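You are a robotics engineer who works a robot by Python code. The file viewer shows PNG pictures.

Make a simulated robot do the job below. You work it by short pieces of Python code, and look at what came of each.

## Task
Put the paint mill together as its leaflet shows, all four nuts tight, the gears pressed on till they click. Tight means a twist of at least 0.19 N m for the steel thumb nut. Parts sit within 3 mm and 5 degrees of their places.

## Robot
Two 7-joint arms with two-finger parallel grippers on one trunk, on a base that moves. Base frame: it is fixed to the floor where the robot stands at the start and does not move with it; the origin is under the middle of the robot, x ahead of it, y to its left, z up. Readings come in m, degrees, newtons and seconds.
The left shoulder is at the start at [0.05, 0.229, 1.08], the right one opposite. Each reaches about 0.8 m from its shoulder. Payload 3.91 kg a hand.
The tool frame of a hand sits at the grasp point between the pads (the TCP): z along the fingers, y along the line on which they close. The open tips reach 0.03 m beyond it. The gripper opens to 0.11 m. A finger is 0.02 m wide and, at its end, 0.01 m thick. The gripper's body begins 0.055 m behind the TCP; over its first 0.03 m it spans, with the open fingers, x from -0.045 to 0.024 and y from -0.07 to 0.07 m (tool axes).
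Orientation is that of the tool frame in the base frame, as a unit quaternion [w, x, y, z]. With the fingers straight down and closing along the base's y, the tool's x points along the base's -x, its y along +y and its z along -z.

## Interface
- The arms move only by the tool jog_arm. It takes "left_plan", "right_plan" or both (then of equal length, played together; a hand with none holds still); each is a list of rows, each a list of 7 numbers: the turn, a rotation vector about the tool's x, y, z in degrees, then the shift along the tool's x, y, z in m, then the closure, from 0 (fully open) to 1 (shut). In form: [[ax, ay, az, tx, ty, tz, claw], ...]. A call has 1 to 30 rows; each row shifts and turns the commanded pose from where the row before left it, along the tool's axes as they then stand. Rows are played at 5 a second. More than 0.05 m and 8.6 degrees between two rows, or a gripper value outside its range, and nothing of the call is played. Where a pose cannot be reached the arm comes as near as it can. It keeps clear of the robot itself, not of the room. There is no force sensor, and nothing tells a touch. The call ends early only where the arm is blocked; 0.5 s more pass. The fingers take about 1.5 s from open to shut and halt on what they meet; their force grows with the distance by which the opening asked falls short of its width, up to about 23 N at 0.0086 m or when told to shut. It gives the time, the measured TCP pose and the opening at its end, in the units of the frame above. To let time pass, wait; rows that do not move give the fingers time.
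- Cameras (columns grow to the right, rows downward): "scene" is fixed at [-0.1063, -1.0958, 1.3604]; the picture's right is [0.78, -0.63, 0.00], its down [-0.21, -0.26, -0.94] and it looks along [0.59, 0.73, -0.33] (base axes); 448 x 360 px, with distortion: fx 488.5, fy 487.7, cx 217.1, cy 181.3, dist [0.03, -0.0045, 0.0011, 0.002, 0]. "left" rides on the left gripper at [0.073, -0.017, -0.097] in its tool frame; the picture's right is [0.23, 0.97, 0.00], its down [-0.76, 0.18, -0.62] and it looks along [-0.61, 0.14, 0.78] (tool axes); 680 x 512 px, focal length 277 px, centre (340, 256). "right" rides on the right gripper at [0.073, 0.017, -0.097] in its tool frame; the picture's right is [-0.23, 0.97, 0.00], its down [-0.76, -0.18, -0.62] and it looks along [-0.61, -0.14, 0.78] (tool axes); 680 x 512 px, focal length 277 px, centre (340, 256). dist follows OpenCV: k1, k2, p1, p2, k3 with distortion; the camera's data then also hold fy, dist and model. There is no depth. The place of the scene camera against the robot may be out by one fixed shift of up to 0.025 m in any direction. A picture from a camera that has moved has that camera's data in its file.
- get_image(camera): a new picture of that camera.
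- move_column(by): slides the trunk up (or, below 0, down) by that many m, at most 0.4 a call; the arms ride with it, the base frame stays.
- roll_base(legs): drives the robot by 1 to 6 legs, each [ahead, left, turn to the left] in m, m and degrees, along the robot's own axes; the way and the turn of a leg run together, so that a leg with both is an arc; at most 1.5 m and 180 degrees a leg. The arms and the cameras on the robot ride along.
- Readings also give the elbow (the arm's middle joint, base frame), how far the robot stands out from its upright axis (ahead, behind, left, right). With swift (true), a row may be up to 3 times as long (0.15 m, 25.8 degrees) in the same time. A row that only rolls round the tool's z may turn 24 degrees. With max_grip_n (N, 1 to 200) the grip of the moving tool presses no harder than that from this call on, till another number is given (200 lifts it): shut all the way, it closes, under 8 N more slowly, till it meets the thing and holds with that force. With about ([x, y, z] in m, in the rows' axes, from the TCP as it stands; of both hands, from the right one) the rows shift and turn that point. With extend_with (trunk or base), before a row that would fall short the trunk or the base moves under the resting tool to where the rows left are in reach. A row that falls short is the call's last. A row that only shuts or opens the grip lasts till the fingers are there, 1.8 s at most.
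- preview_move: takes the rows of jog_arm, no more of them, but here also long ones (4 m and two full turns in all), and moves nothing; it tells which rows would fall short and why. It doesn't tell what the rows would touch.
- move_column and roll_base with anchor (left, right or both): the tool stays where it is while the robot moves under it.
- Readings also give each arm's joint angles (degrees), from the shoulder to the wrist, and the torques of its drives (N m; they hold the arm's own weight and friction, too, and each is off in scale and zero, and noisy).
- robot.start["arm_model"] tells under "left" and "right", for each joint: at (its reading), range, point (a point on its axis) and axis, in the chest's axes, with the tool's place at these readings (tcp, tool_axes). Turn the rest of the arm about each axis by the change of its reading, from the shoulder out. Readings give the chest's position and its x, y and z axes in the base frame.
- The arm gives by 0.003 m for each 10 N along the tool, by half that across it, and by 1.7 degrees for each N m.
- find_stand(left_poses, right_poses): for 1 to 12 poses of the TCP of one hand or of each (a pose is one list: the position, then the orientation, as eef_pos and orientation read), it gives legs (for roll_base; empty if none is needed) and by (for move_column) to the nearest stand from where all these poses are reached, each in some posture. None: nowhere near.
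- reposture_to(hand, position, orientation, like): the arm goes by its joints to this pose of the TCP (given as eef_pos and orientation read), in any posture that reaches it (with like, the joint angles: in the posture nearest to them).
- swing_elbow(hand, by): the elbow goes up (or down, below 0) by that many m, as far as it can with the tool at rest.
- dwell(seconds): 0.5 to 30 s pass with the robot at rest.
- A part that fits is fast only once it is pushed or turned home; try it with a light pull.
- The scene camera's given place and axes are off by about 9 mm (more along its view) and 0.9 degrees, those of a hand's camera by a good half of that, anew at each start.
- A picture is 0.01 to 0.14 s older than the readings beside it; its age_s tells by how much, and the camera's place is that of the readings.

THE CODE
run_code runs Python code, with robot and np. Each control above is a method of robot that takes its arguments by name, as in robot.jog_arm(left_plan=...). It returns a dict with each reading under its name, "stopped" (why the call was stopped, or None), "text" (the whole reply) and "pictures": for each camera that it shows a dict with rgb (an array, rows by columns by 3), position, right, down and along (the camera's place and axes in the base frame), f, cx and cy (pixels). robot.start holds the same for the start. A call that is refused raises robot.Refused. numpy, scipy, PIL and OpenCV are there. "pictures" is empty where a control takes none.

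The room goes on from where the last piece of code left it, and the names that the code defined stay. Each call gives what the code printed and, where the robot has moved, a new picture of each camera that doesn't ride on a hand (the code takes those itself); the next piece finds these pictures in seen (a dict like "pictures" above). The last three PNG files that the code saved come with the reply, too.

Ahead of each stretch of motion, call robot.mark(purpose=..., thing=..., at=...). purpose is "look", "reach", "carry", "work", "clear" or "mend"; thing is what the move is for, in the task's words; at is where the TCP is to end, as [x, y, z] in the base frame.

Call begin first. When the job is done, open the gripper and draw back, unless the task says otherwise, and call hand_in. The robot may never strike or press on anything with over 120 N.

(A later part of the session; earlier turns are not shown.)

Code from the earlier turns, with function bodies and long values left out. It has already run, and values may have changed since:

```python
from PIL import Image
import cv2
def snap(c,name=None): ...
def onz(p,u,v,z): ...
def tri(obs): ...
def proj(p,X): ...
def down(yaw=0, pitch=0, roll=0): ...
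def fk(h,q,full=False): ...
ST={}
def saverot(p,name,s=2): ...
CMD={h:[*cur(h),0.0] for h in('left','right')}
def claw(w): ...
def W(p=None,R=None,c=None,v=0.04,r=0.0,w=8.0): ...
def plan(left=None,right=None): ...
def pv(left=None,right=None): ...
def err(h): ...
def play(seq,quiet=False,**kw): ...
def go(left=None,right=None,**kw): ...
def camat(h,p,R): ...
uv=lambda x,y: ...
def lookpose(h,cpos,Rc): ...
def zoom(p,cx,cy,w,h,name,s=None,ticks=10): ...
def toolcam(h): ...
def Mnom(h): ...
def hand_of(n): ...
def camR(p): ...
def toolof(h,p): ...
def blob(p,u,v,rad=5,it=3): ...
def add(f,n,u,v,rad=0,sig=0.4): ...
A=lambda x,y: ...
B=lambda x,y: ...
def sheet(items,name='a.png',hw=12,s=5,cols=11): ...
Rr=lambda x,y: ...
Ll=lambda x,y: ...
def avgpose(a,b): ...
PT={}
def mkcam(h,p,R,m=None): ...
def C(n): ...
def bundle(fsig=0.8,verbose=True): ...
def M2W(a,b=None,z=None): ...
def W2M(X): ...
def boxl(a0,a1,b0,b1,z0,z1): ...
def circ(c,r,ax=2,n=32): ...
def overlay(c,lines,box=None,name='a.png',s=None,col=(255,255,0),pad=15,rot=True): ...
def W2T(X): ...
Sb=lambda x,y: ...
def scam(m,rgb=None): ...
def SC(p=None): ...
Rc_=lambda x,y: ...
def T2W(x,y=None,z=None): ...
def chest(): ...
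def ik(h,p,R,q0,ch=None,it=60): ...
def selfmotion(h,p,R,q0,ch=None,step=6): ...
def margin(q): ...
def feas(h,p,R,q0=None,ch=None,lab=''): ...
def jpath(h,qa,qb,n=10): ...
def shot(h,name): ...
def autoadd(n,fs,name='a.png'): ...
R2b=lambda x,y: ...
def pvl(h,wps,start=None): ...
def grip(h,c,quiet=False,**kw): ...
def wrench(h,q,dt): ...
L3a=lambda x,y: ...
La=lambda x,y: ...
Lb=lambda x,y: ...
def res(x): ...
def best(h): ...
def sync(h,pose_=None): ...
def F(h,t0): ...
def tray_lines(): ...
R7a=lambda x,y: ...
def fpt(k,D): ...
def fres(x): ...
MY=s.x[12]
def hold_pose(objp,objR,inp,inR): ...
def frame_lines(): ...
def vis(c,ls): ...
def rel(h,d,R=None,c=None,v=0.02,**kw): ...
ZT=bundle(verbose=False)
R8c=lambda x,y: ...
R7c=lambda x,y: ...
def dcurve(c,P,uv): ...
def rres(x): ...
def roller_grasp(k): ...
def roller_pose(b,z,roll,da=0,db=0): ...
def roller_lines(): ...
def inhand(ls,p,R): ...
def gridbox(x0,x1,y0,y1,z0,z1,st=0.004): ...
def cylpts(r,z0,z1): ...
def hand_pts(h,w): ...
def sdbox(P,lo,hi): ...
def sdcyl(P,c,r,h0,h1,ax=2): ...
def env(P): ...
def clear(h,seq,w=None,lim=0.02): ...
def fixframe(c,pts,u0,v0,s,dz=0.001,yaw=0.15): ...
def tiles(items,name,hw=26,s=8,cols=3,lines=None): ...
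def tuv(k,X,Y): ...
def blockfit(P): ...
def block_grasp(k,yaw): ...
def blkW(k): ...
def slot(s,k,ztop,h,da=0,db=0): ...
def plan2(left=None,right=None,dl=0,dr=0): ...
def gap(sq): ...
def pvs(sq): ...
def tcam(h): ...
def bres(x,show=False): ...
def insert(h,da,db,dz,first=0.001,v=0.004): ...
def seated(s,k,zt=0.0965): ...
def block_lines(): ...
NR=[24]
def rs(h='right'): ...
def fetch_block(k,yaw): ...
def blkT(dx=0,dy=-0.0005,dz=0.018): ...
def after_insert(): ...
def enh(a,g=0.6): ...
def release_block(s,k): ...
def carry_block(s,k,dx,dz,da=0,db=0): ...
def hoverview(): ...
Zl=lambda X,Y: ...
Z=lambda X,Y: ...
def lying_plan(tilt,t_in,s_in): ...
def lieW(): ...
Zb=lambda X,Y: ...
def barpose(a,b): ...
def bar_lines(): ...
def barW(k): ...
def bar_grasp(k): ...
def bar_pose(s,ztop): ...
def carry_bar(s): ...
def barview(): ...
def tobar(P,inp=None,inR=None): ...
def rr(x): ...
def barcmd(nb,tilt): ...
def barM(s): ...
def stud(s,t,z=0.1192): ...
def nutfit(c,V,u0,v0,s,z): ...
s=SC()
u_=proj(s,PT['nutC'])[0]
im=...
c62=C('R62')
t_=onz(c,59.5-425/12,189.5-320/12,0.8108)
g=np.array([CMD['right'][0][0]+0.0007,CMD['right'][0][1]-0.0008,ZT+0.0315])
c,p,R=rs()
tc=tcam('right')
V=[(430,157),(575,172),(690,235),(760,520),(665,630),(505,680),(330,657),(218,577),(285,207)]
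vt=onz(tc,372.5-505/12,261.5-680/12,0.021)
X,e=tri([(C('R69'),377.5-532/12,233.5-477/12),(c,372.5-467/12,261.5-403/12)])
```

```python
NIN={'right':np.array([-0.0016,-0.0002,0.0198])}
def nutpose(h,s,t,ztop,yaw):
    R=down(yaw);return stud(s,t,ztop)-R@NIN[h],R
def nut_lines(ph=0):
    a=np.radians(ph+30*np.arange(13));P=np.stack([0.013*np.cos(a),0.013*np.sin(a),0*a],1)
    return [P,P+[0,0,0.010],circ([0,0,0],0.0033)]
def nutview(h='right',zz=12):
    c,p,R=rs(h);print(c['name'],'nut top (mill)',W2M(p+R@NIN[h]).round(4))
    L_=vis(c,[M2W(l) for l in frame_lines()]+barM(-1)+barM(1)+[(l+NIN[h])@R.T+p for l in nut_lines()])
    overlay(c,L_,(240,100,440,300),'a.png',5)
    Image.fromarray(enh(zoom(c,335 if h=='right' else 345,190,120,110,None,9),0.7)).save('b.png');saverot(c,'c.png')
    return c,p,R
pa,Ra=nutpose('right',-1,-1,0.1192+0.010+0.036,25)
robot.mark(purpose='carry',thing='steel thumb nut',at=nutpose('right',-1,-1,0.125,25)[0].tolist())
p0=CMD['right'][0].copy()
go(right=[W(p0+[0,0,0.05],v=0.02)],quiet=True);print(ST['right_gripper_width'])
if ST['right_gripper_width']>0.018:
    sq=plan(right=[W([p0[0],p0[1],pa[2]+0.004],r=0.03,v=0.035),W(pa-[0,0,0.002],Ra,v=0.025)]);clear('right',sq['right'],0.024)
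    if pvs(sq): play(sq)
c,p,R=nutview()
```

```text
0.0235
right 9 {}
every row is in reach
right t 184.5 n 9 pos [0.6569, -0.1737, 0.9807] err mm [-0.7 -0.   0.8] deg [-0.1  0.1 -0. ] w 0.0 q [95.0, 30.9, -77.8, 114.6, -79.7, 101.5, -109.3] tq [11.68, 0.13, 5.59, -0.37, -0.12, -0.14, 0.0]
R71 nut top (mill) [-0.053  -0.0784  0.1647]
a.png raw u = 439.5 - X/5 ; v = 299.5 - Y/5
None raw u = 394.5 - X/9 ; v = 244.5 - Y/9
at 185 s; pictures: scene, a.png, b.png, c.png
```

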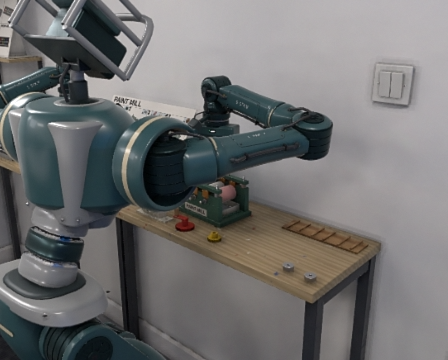

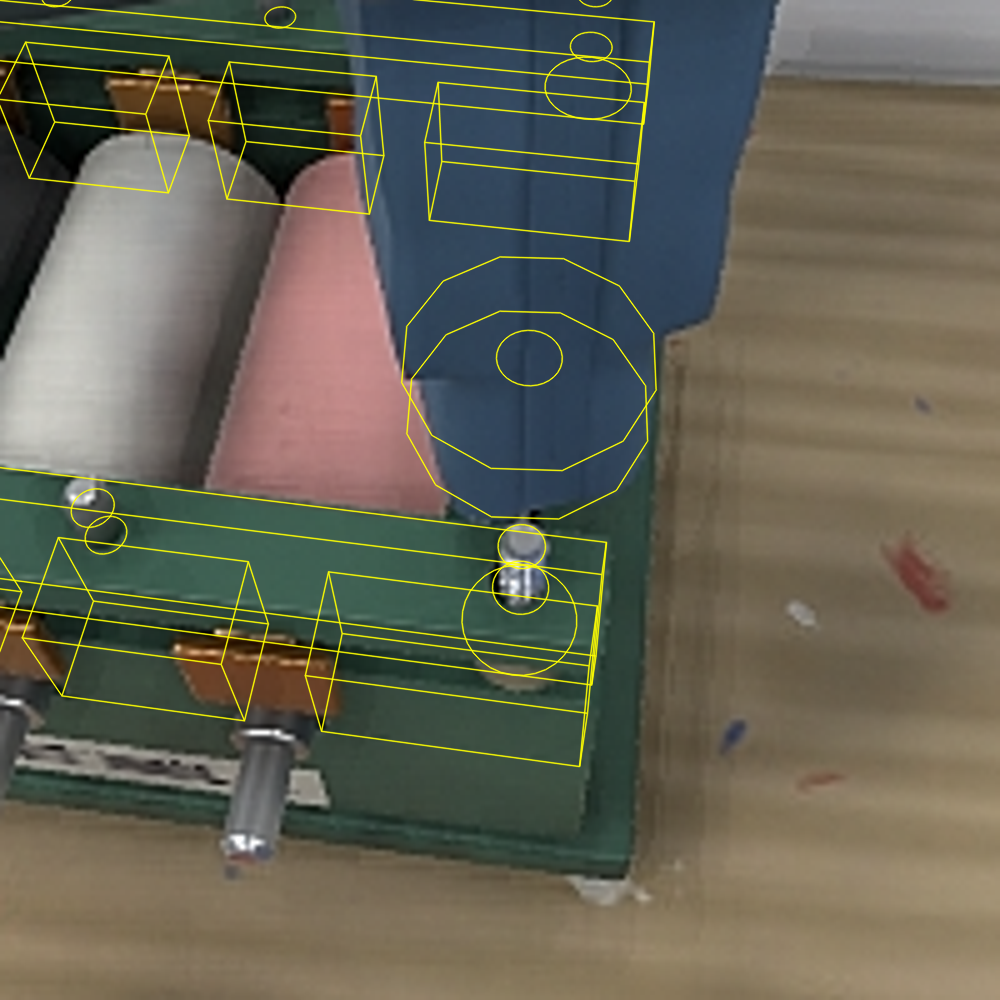

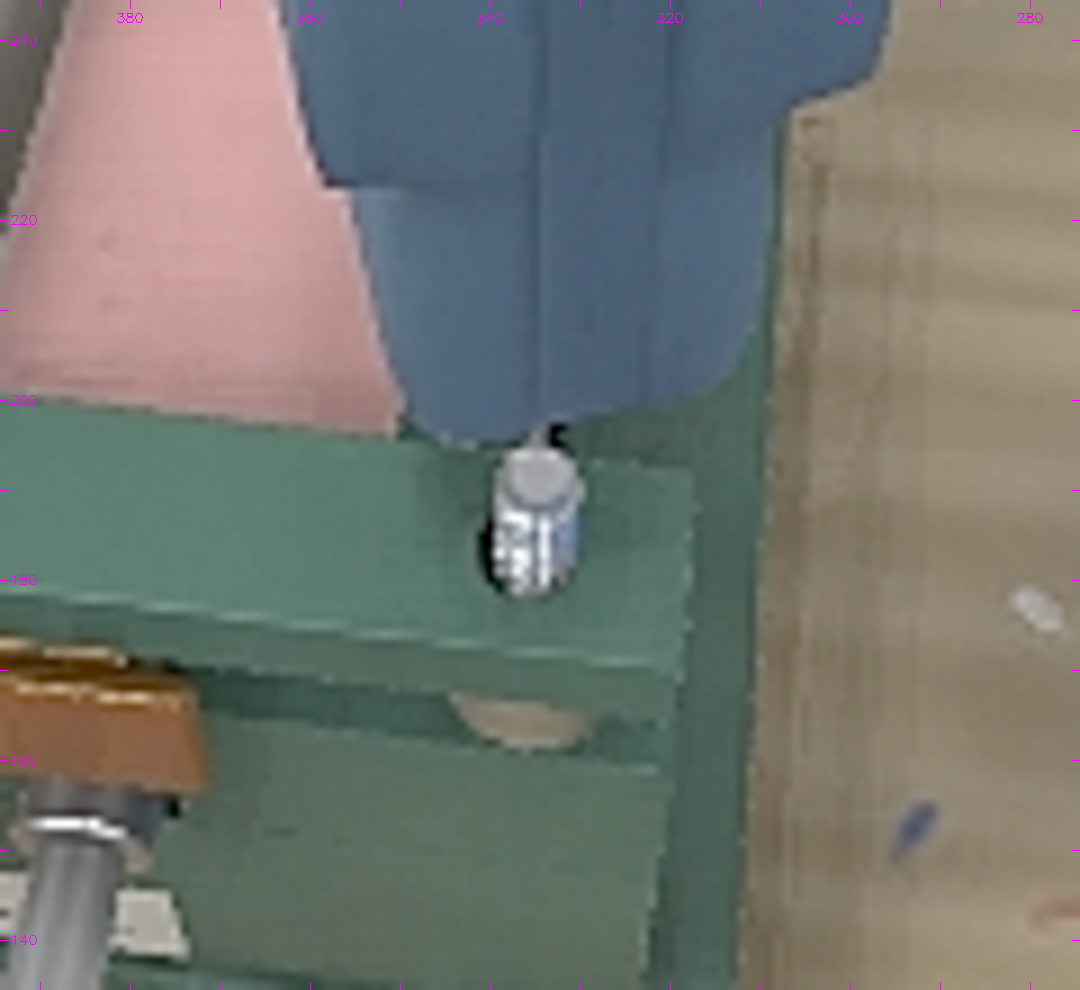

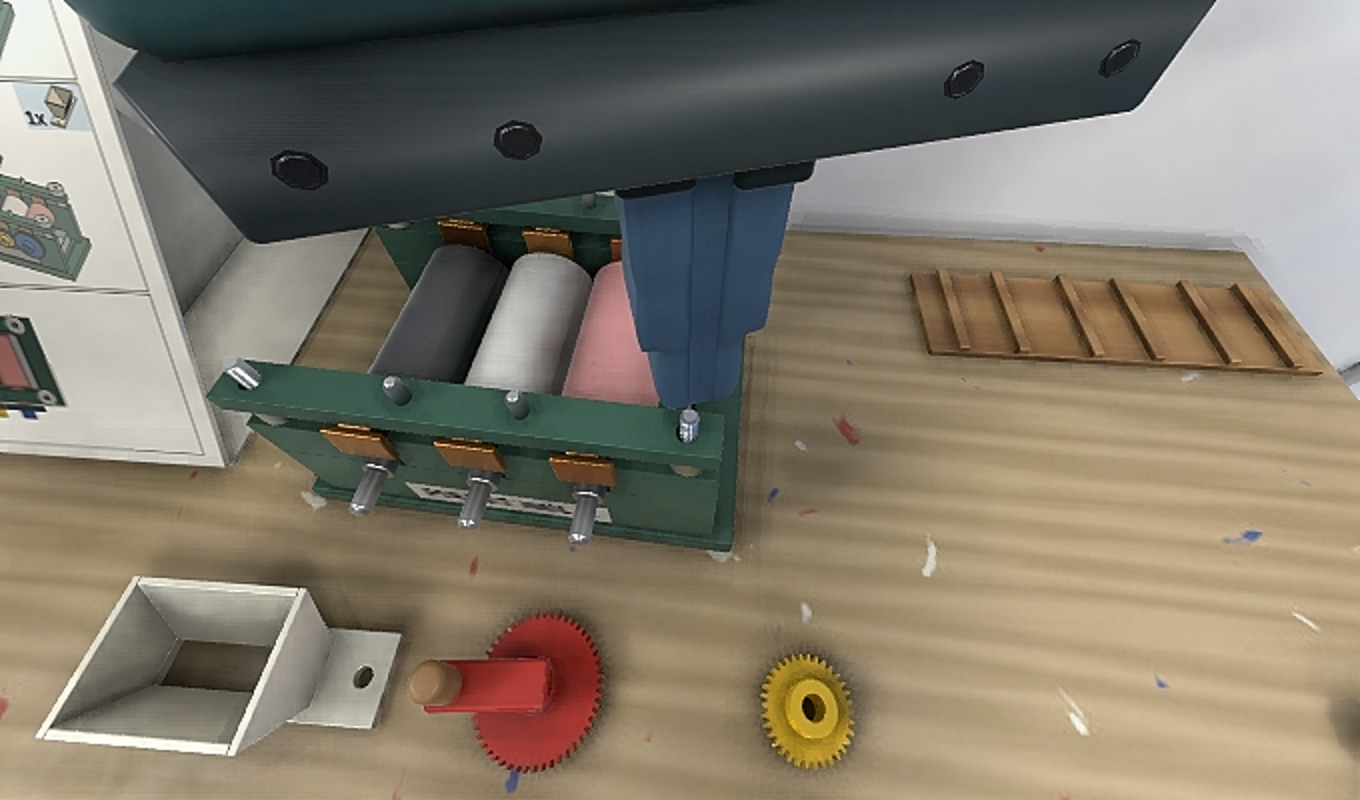

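```python
s=SC()
Image.fromarray(enh(np.array(Image.fromarray(s['rgb']).crop((130,160,400,360)).resize((1350,1000),Image.BICUBIC)),0.7)).save('a.png')
Image.fromarray(enh(np.array(Image.fromarray(c['rgb']).resize((1360,1024),Image.BICUBIC).rotate(180)),0.8)).save('b.png')
cl=shot('left','L72');Image.fromarray(cl['rgb']).resize((1360,1024),Image.BICUBIC).rotate(180).save('c.png');NR[0]=73
```

```text
at 185 s; pictures: a.png, b.png, c.png
```

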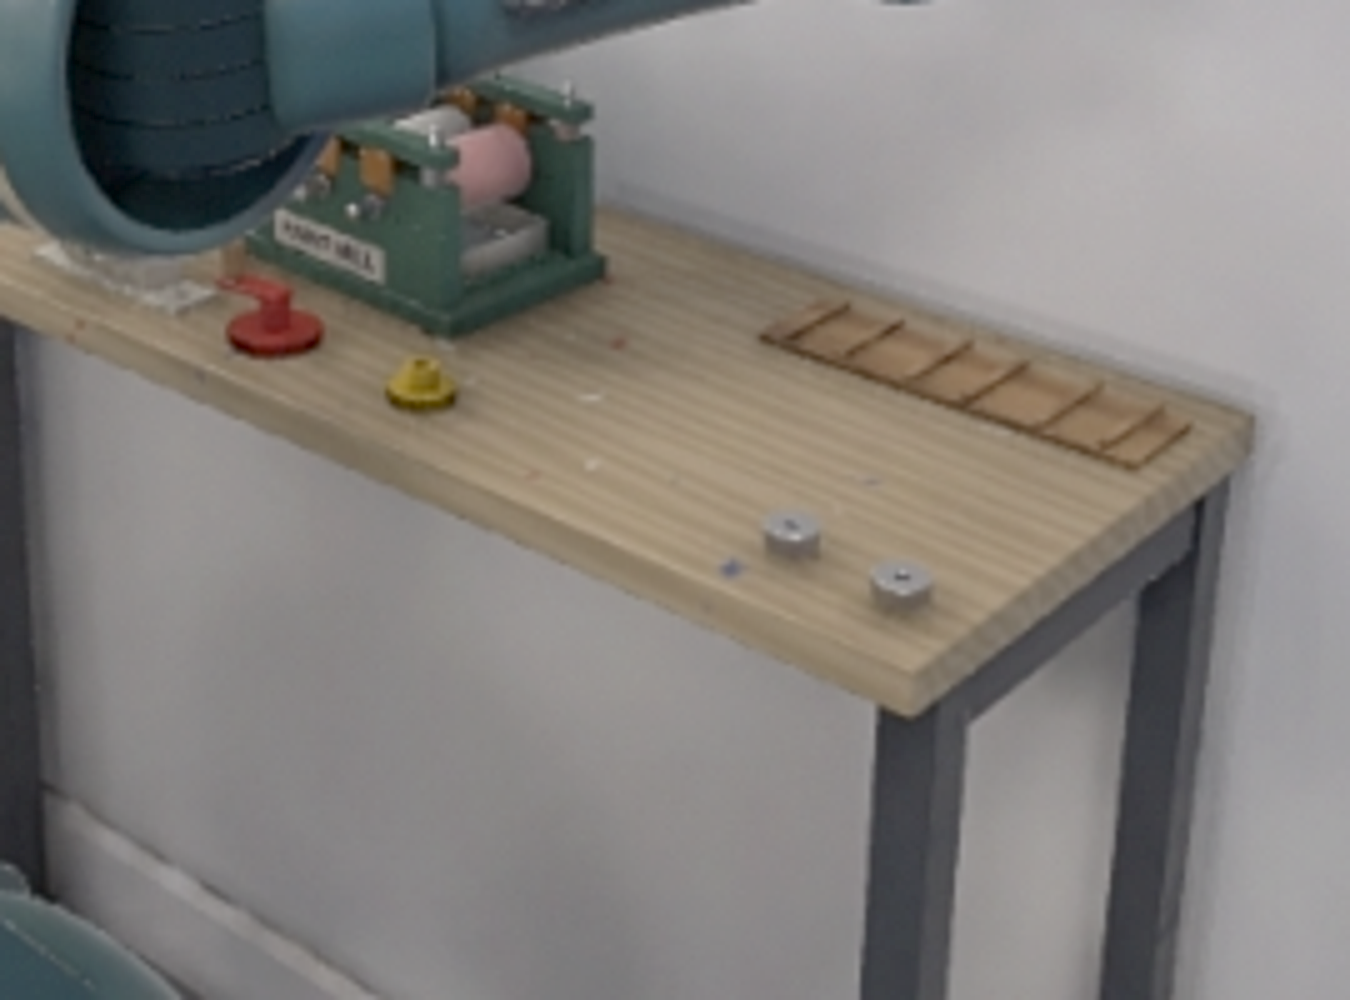

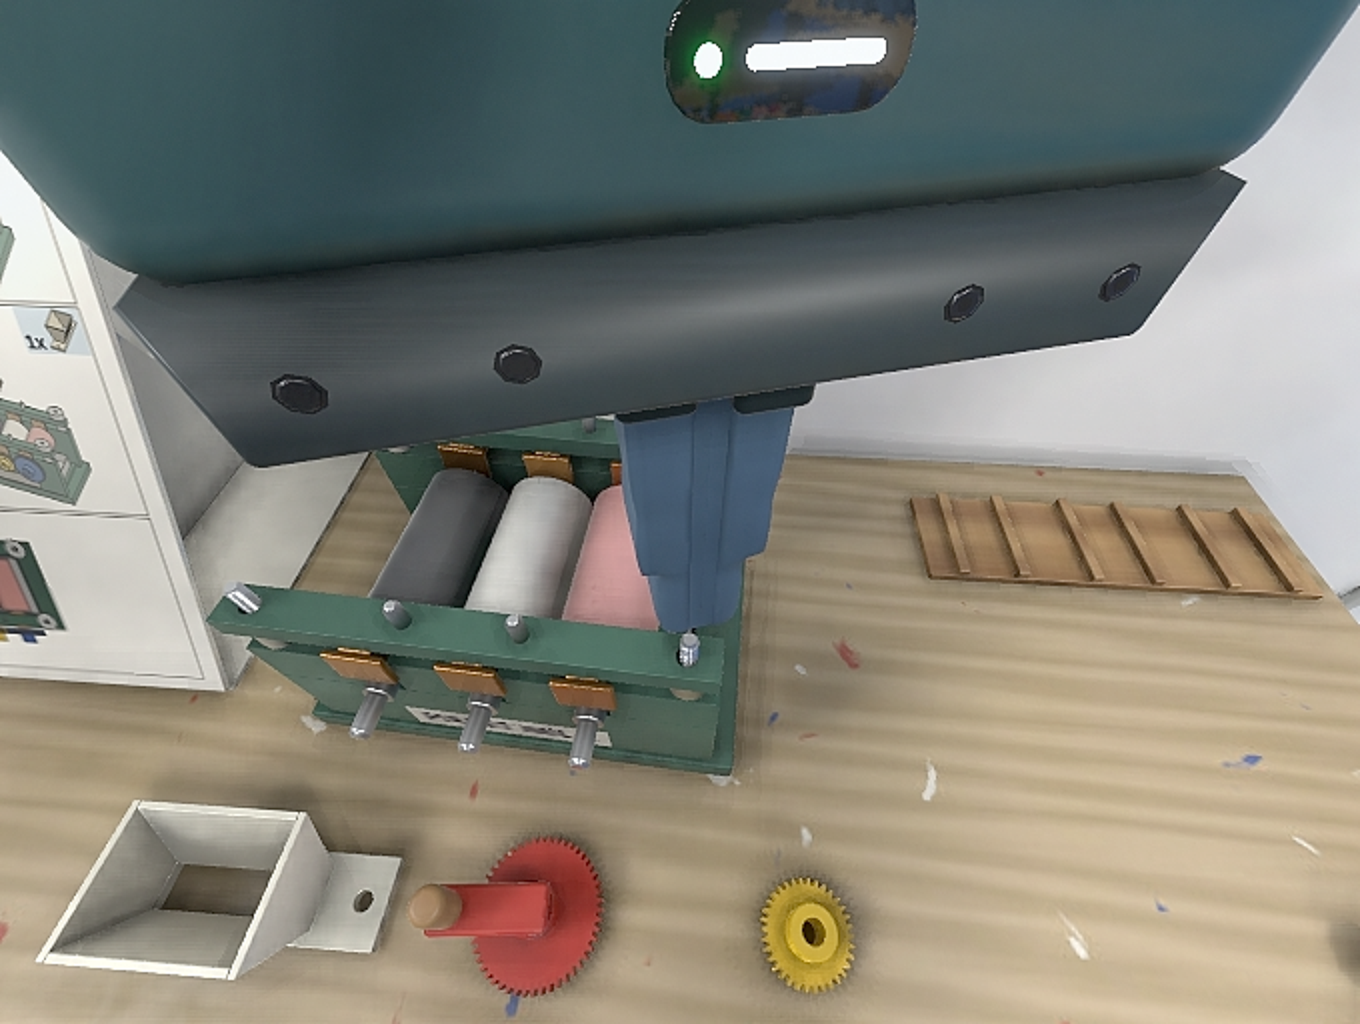

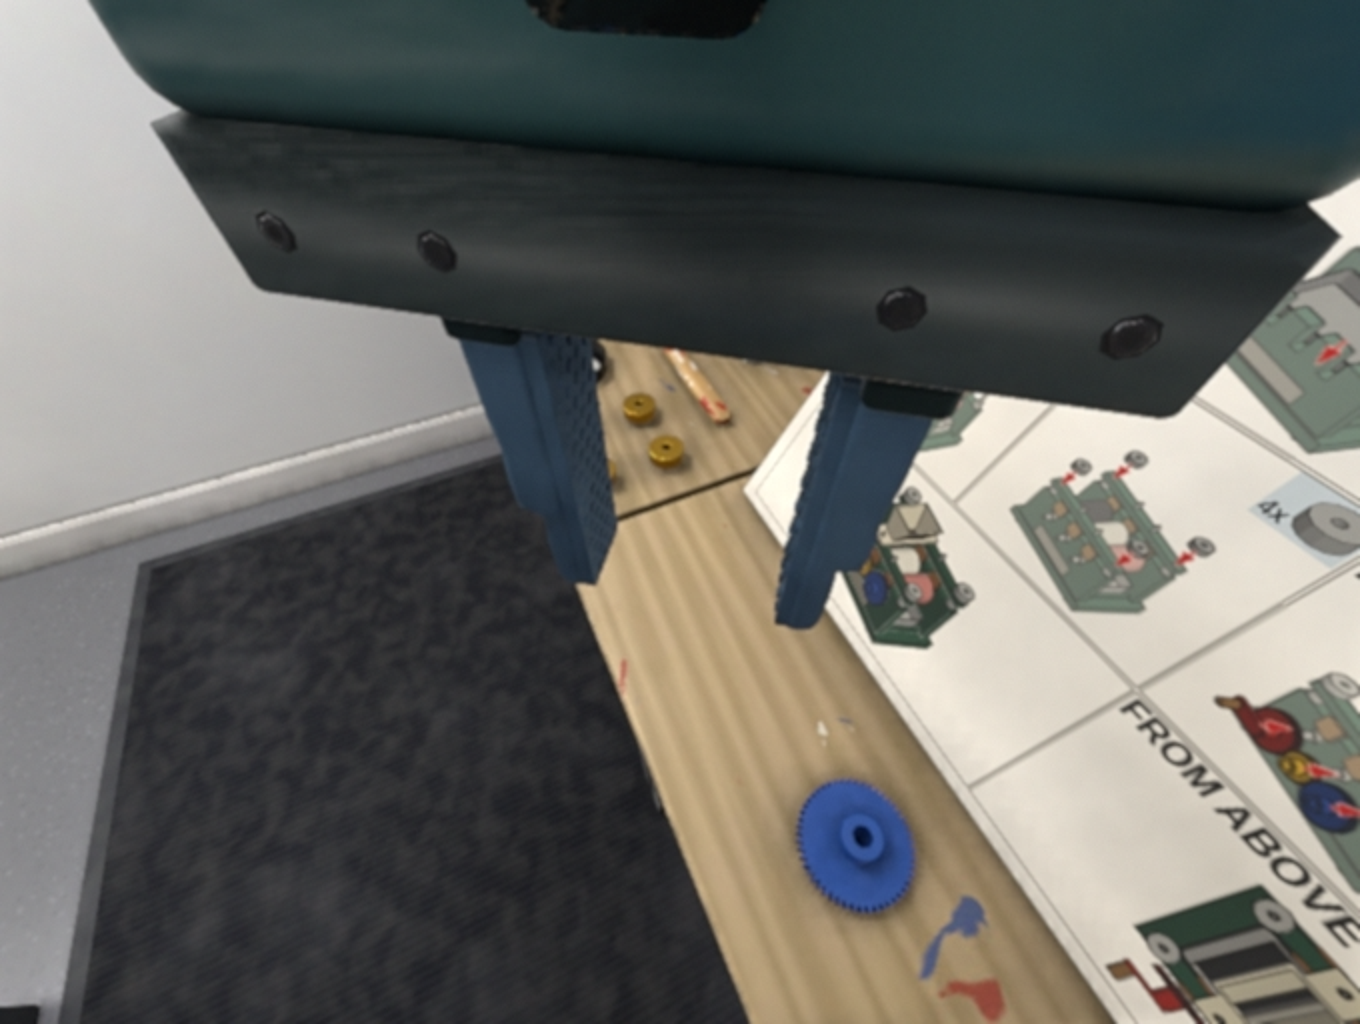

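```python
ims=[snap('scene')['rgb'].astype(float) for _ in range(12)]
av=np.mean(ims,0);s=SC();s['rgb']=av.clip(0,255).astype(np.uint8)
def szoom(s,box,sc,name,lines=None,g=0.6):
    a=np.array(Image.fromarray(s['rgb']).crop(box).resize(((box[2]-box[0])*sc,(box[3]-box[1])*sc),Image.LANCZOS));a=enh(a,g)
    for l in (lines or []):
        u=proj(s,l);cv2.polylines(a,[np.round(((u-[box[0],box[1]]+0.5)*sc-0.5)*16).astype(np.int32)],False,(255,255,0),1,cv2.LINE_AA,4)
    Image.fromarray(a).save(name);print(name,'u=%.1f+X/%d v=%.1f+Y/%d'%(box[0]-0.5,sc,box[1]-0.5,sc))
szoom(s,(205,180,260,230),20,'a.png')
szoom(s,(205,180,260,230),20,'b.png',[M2W(l) for l in boxl(-.043,.043,-.075,.075,0.022,.037)+[circ([s_*.037,-0.0422,0.068],0.0205,0) for s_ in(-1,1)]+boxl(-.061,.061,-.1,.1,0,.014)]+barM(1)+barM(-1))
```

```text
a.png u=204.5+X/20 v=179.5+Y/20
b.png u=204.5+X/20 v=179.5+Y/20
at 185 s; pictures: a.png, b.png
```

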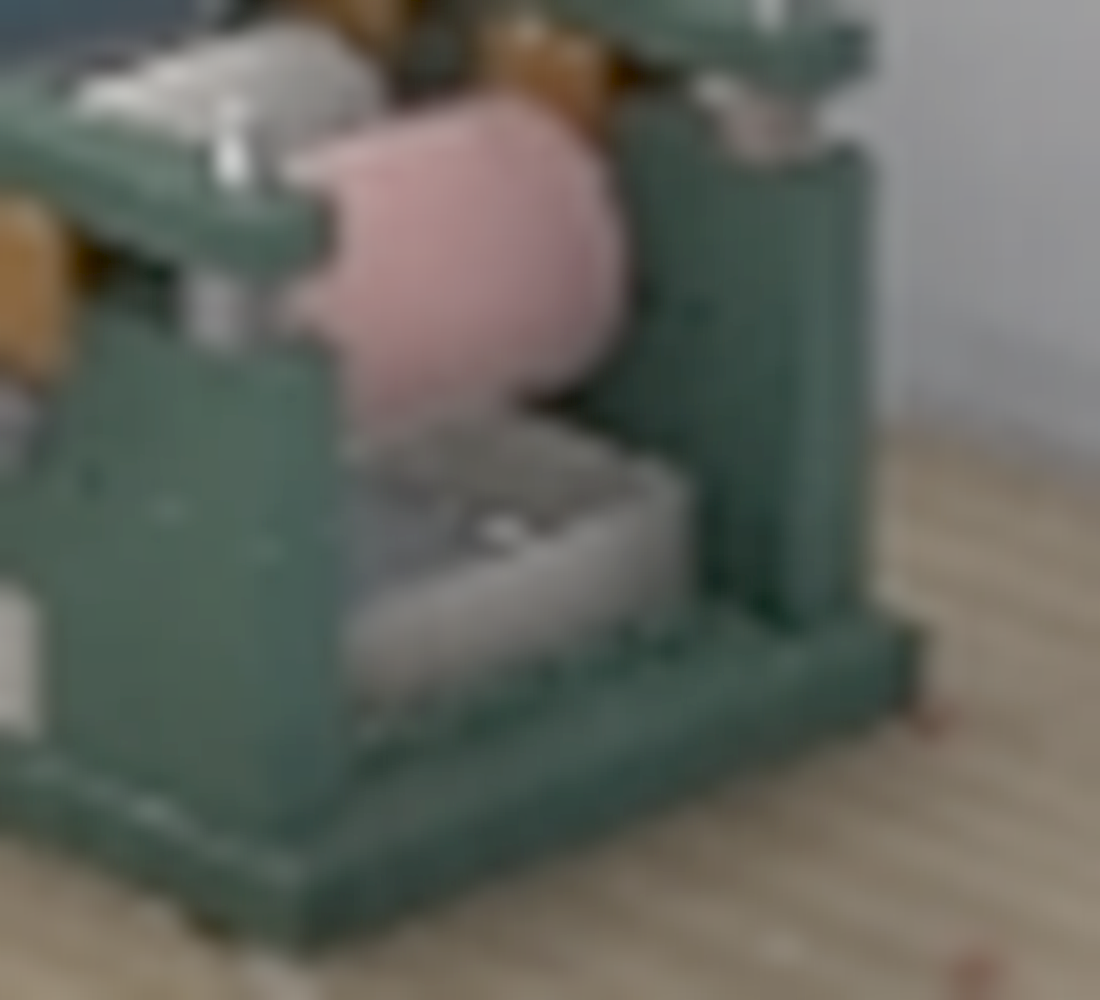

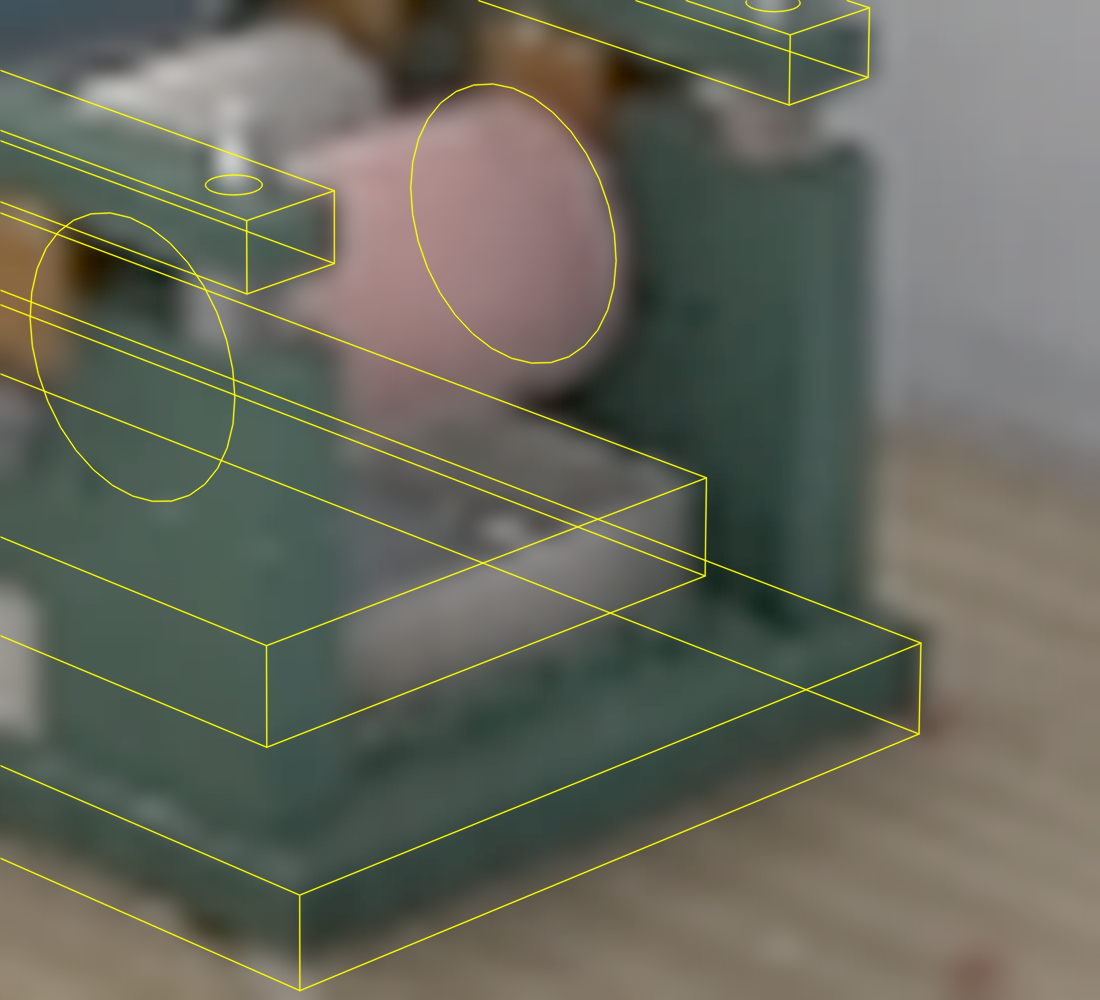

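```python
for z in(0.028,0.032,0.036): print(z,W2M(onz(s,204.5+505/20,179.5+530/20,ZT+z)),W2M(onz(s,204.5+455/20,179.5+505/20,ZT+z)))
def sidepose(a,b,z,phi):
    R=down(MY-90,-(90-phi));return M2W(a,b,z)-R@[0,0,0.03],R
pl,Rl=sidepose(0.005,-0.155,0.095,37)
print(pl,Rl);feas('right',pl,Rl);pg,Rg=sidepose(0.005,-0.045,0.028,37);feas('right',pg,Rg)
p0=CMD['right'][0].copy()
wp=[W(M2W(-0.03,-0.15,0.19),down(-30,-10),claw(0.034),r=0.03,v=0.03),W(pl,Rl,v=0.025)]
sq=plan(right=wp);clear('right',sq['right'],lim=0.03);pvs(sq)
q=np.array(ST['right_joint angles'])
for p_,R_,c_ in sq['right']: q,e=ik('right',p_,R_,q)
print(q.round(),chest()[0]+chest()[1]@fk('right',q,True)[2][3])
clear('right',[(pg,Rg,claw(0.032))],lim=0.03)
```

```text
0.028 [ 0.0243 -0.0536  0.0281] [ 0.0257 -0.0421  0.0281]
0.032 [ 0.0174 -0.0604  0.0321] [ 0.0189 -0.049   0.0321]
0.036 [ 0.0106 -0.0672  0.0361] [ 0.012  -0.0558  0.0361]
[ 0.7232 -0.2695  0.91  ] [[-0.0446  0.9973 -0.0591]
 [ 0.6002  0.074   0.7964]
 [ 0.7986  0.     -0.6018]]
 best margin 31 [ 101.   71. -114.  113.  -41.   44.  -70.] elbow [ 0.54 -0.64  1.1 ] share ok 0.38
 best margin 34 [  85.   52. -107.  110.  -56.   28.  -56.] elbow [ 0.61 -0.57  1.06] share ok 0.43
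right 17 {}
every row is in reach
[ 68.  71. -75. 113. -55.  53. -60.] [ 0.53   -0.6407  1.0409]
right 1 {'finger/table': (0.0199, 0), 'finger/frame': (-0.002, 0), 'finger/stud': (0.0121, 0), 'finger/tray': (0.0012, 0), 'finger/roller': (0.0032, 0), 'finger/bar': (0.0191, 0), 'finger/blocks': (0.0229, 0), 'body/frame': (0.0153, 0), 'body/stud': (0.0124, 0), 'body/bar': (0.0094, 0)}
at 185 s; pictures: scene
```

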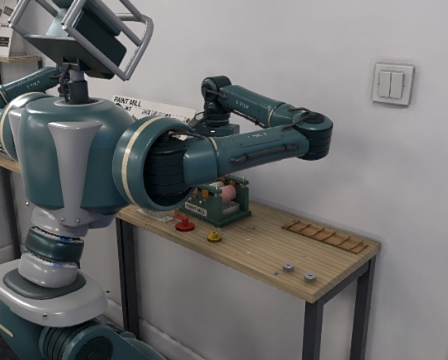

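```python
robot.mark(purpose='mend',thing='steel thumb nut',at=pl.tolist())
play(sq)
c,p,R=rs();print(c['name'])
u_=proj(c,M2W(0.01,-0.05,0.03))[0];print(u_)
Image.fromarray(enh(zoom(c,u_[0],u_[1],140,110,None,9),0.6)).save('b.png');saverot(c,'c.png')
```

```text
right t 189.1 n 17 pos [0.7224, -0.2697, 0.9121] err mm [-0.8 -0.2  2.1] deg [ 0.2 -0.2 -0.3] w 0.0339 q [67.5, 71.9, -74.2, 113.0, -54.8, 52.3, -59.7] tq [8.95, 3.33, 6.62, 0.93, 0.53, -0.57, -0.08]
R73
[339.1373 129.7587]
None raw u = 408.5 - X/9 ; v = 183.5 - Y/9
at 189 s; pictures: scene, b.png, c.png
```

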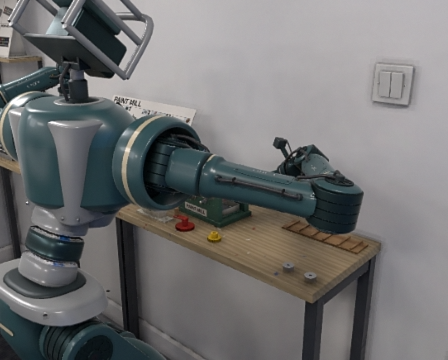

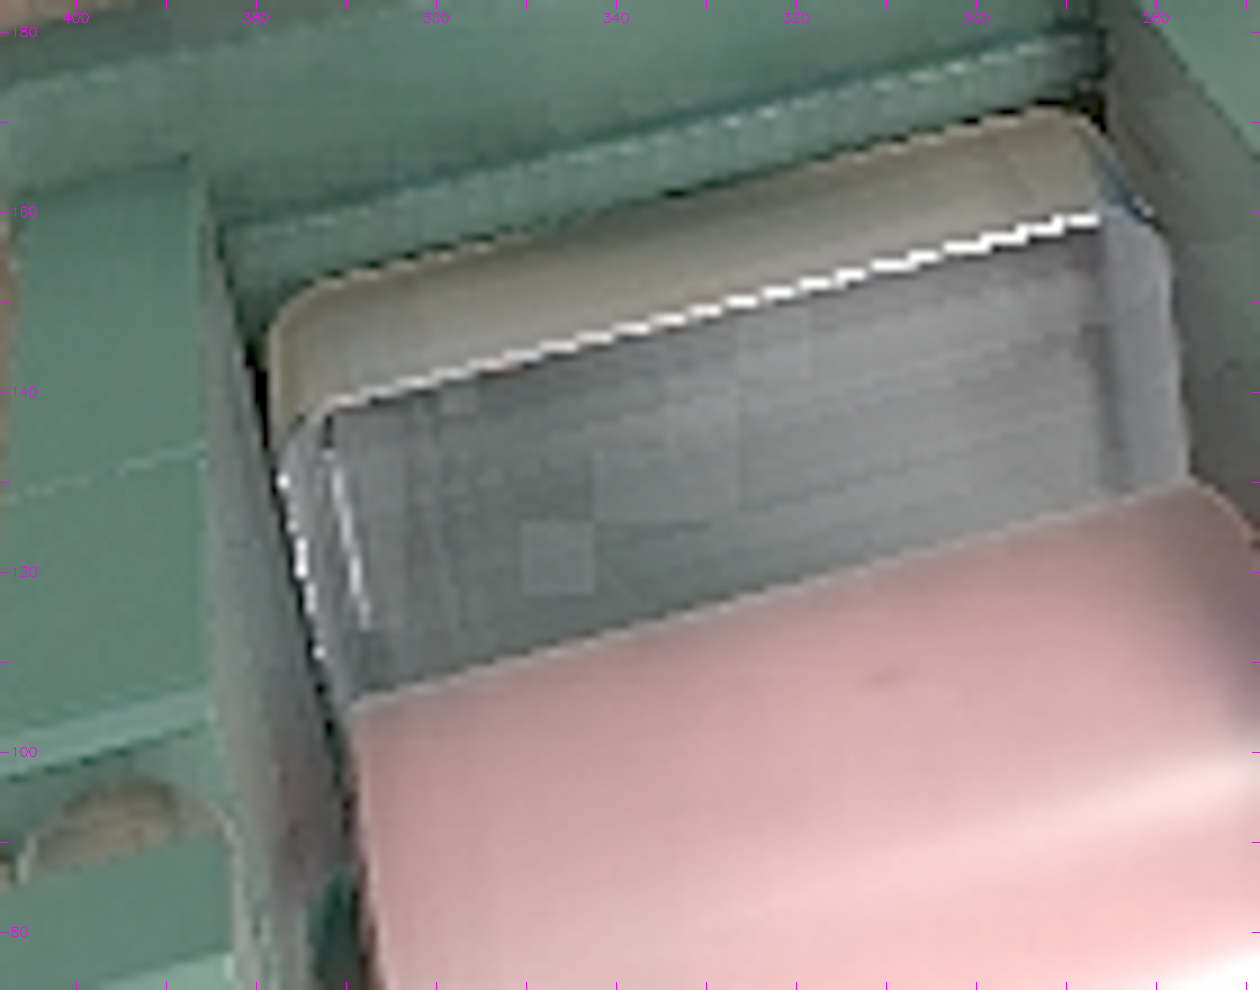

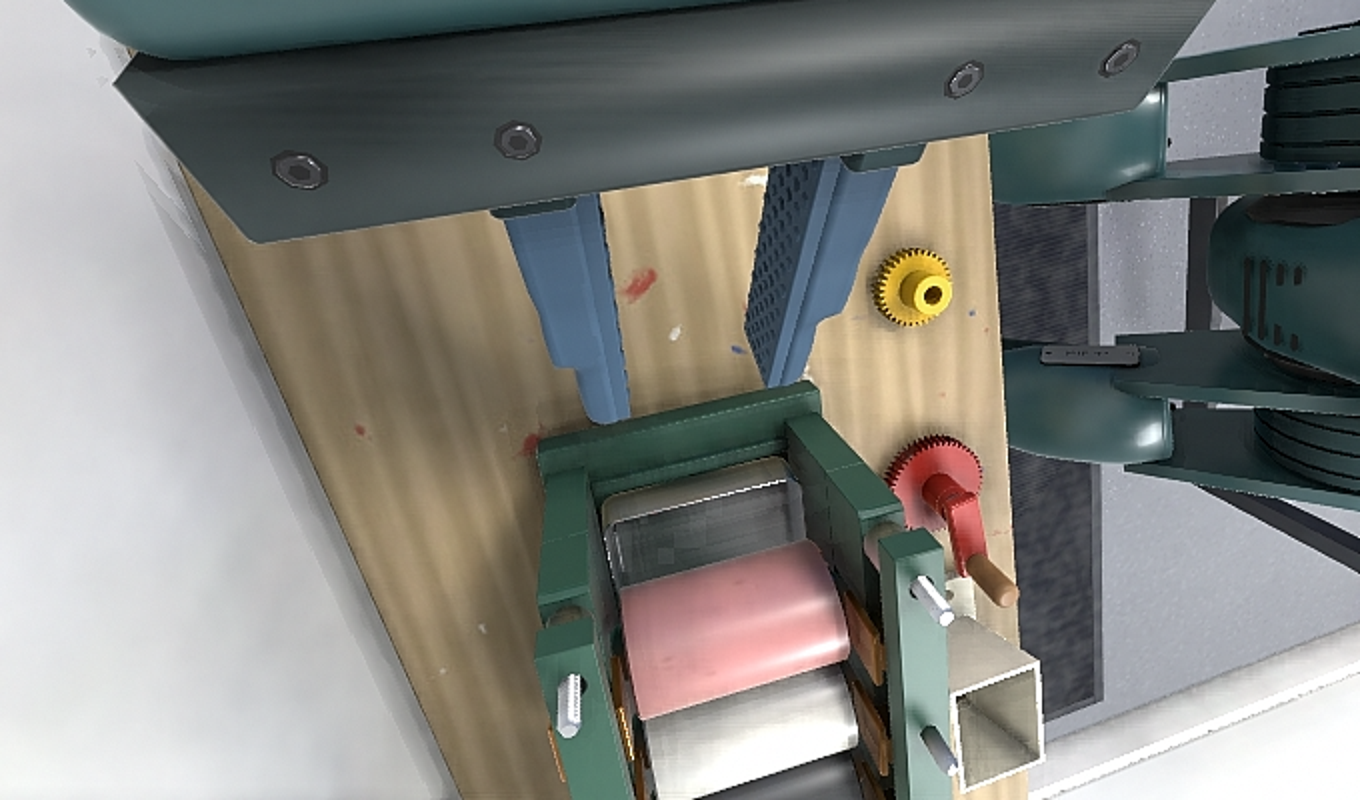

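```python
Image.fromarray(enh(np.array(Image.fromarray(c['rgb']).crop((0,0,260,400)).resize((260*4,400*4),Image.BICUBIC).rotate(180)),0.7)[:1000]).save('a.png')
Image.fromarray(enh(np.array(Image.fromarray(c['rgb']).crop((0,0,260,400)).resize((260*4,400*4),Image.BICUBIC).rotate(180)),0.7)[600:]).save('b.png')
s=SC();Image.fromarray(enh(np.array(Image.fromarray(s['rgb']).resize((448*3,360*3),Image.BICUBIC)),0.6)).save('c.png')
```

```text
at 189 s; pictures: a.png, b.png, c.png
```

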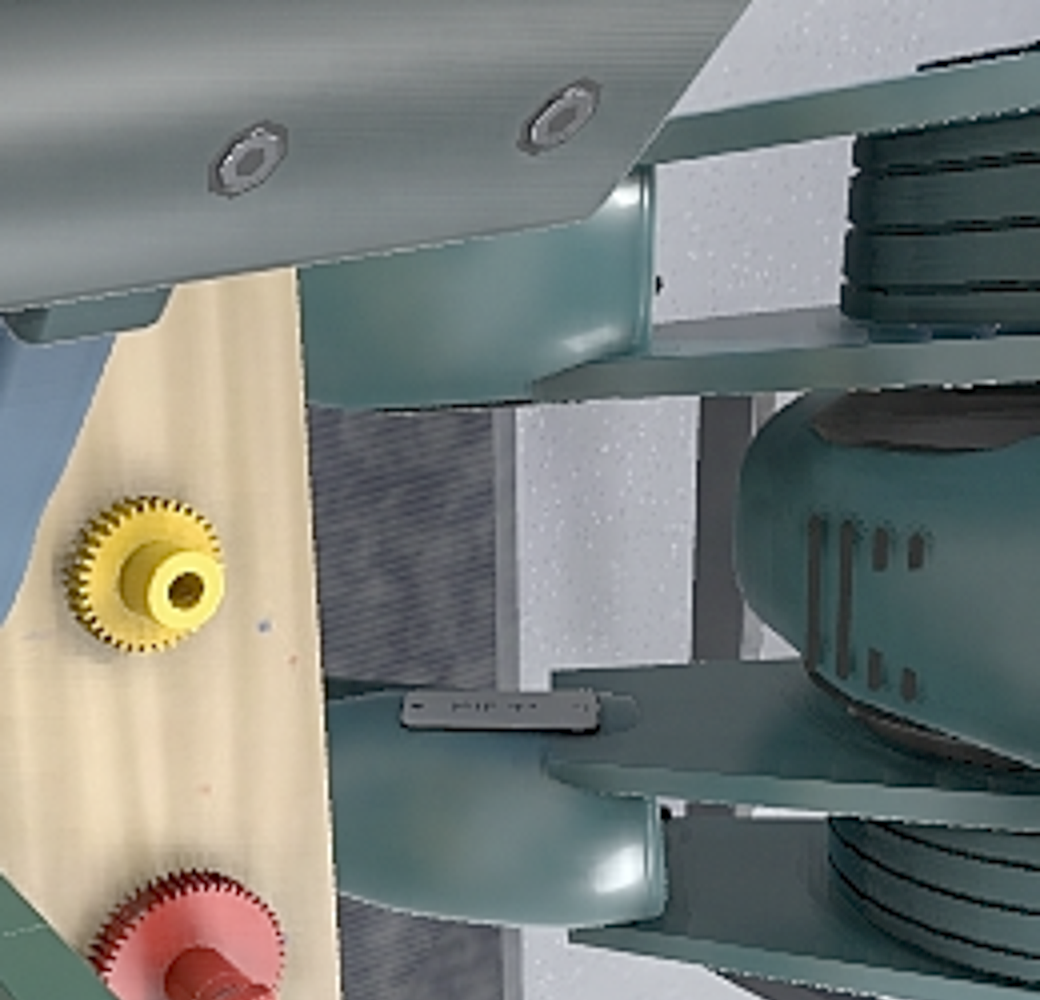

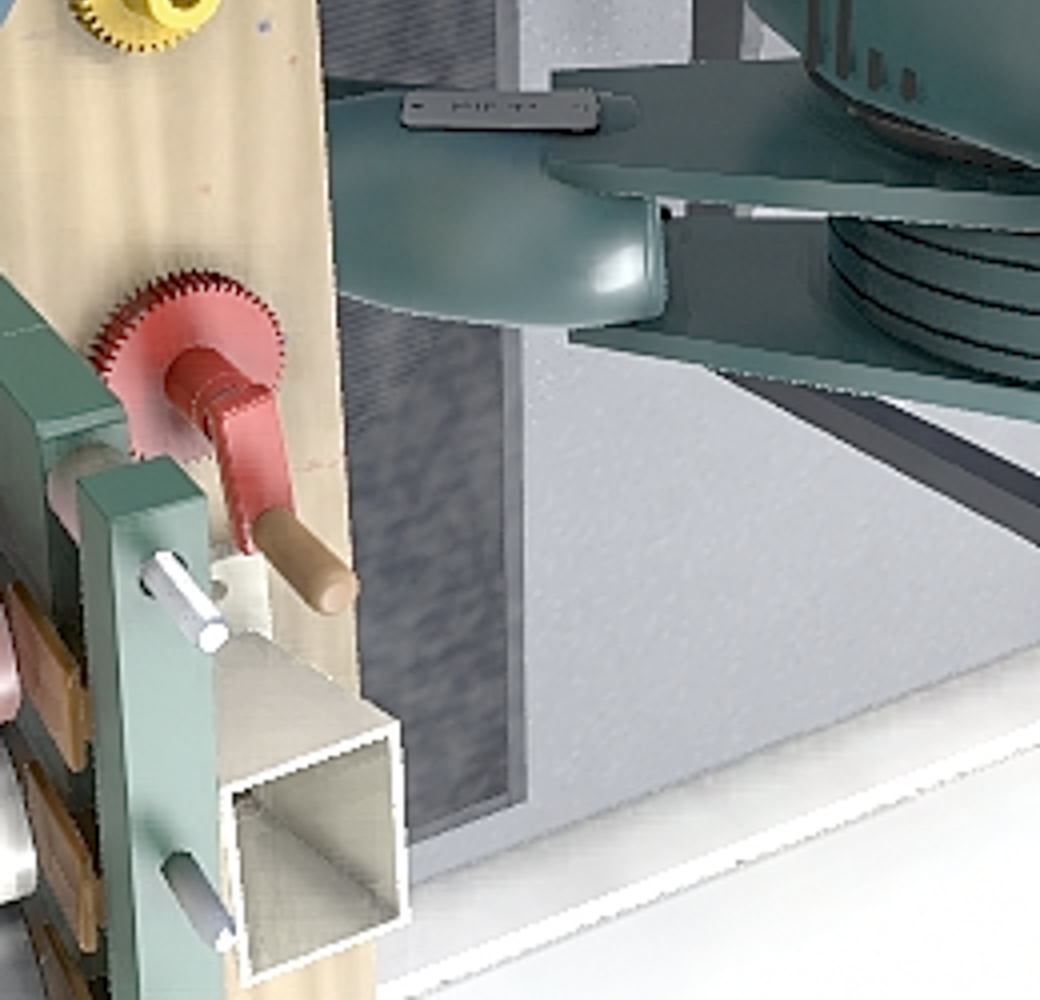

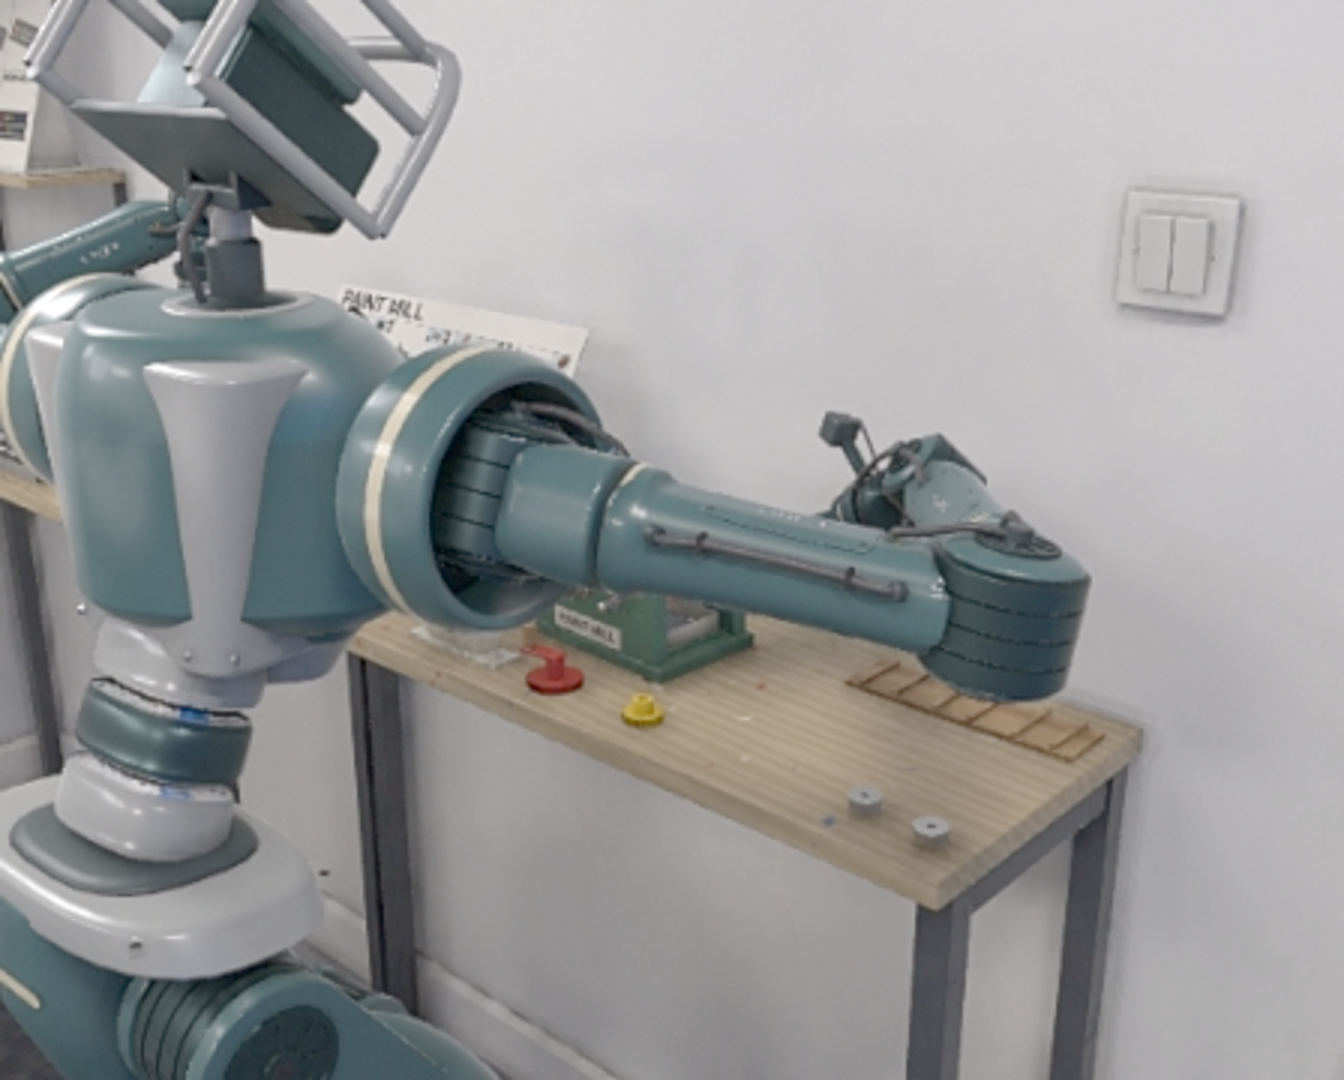

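```python
print(ST['trunk travel left (down, up)'],ST['stands out'],ST['chest position'])
Rl2=down(MY-90,-38);pl2=np.array([0.53,-0.55,0.90]);feas('right',pl2,Rl2)
wp=[W([0.66,-0.42,0.93],r=0.05),W(pl2,Rl2)]
sq=plan(right=wp);clear('right',sq['right'],lim=0.03)
if pvs(sq):
    robot.mark(purpose='look',thing='steel thumb nut',at=pl2.tolist());play(sq)
    c,p,R=rs();print(c['name']);saverot(c,'c.png')
```

```text
[-0.299, 0.204] [0.469, 0.295, 0.598, 0.583] [0.2787, -0.1591, 1.0806]
 best margin 19 [  71.  128.  -88.  120.  -47.   78. -103.] elbow [ 0.25 -0.66  1.14] share ok 0.3
right 10 {}
every row is in reach
right t 191.5 n 10 pos [0.529, -0.5504, 0.9003] err mm [-1.  -0.4  0.3] deg [-0.  -0.3 -0.5] w 0.0339 q [64.9, 129.3, -85.9, 120.9, -44.4, 74.6, -105.5] tq [-1.83, 4.15, 4.91, 0.07, 0.43, 0.02, 0.0]
R74
at 191 s; pictures: scene, c.png
```

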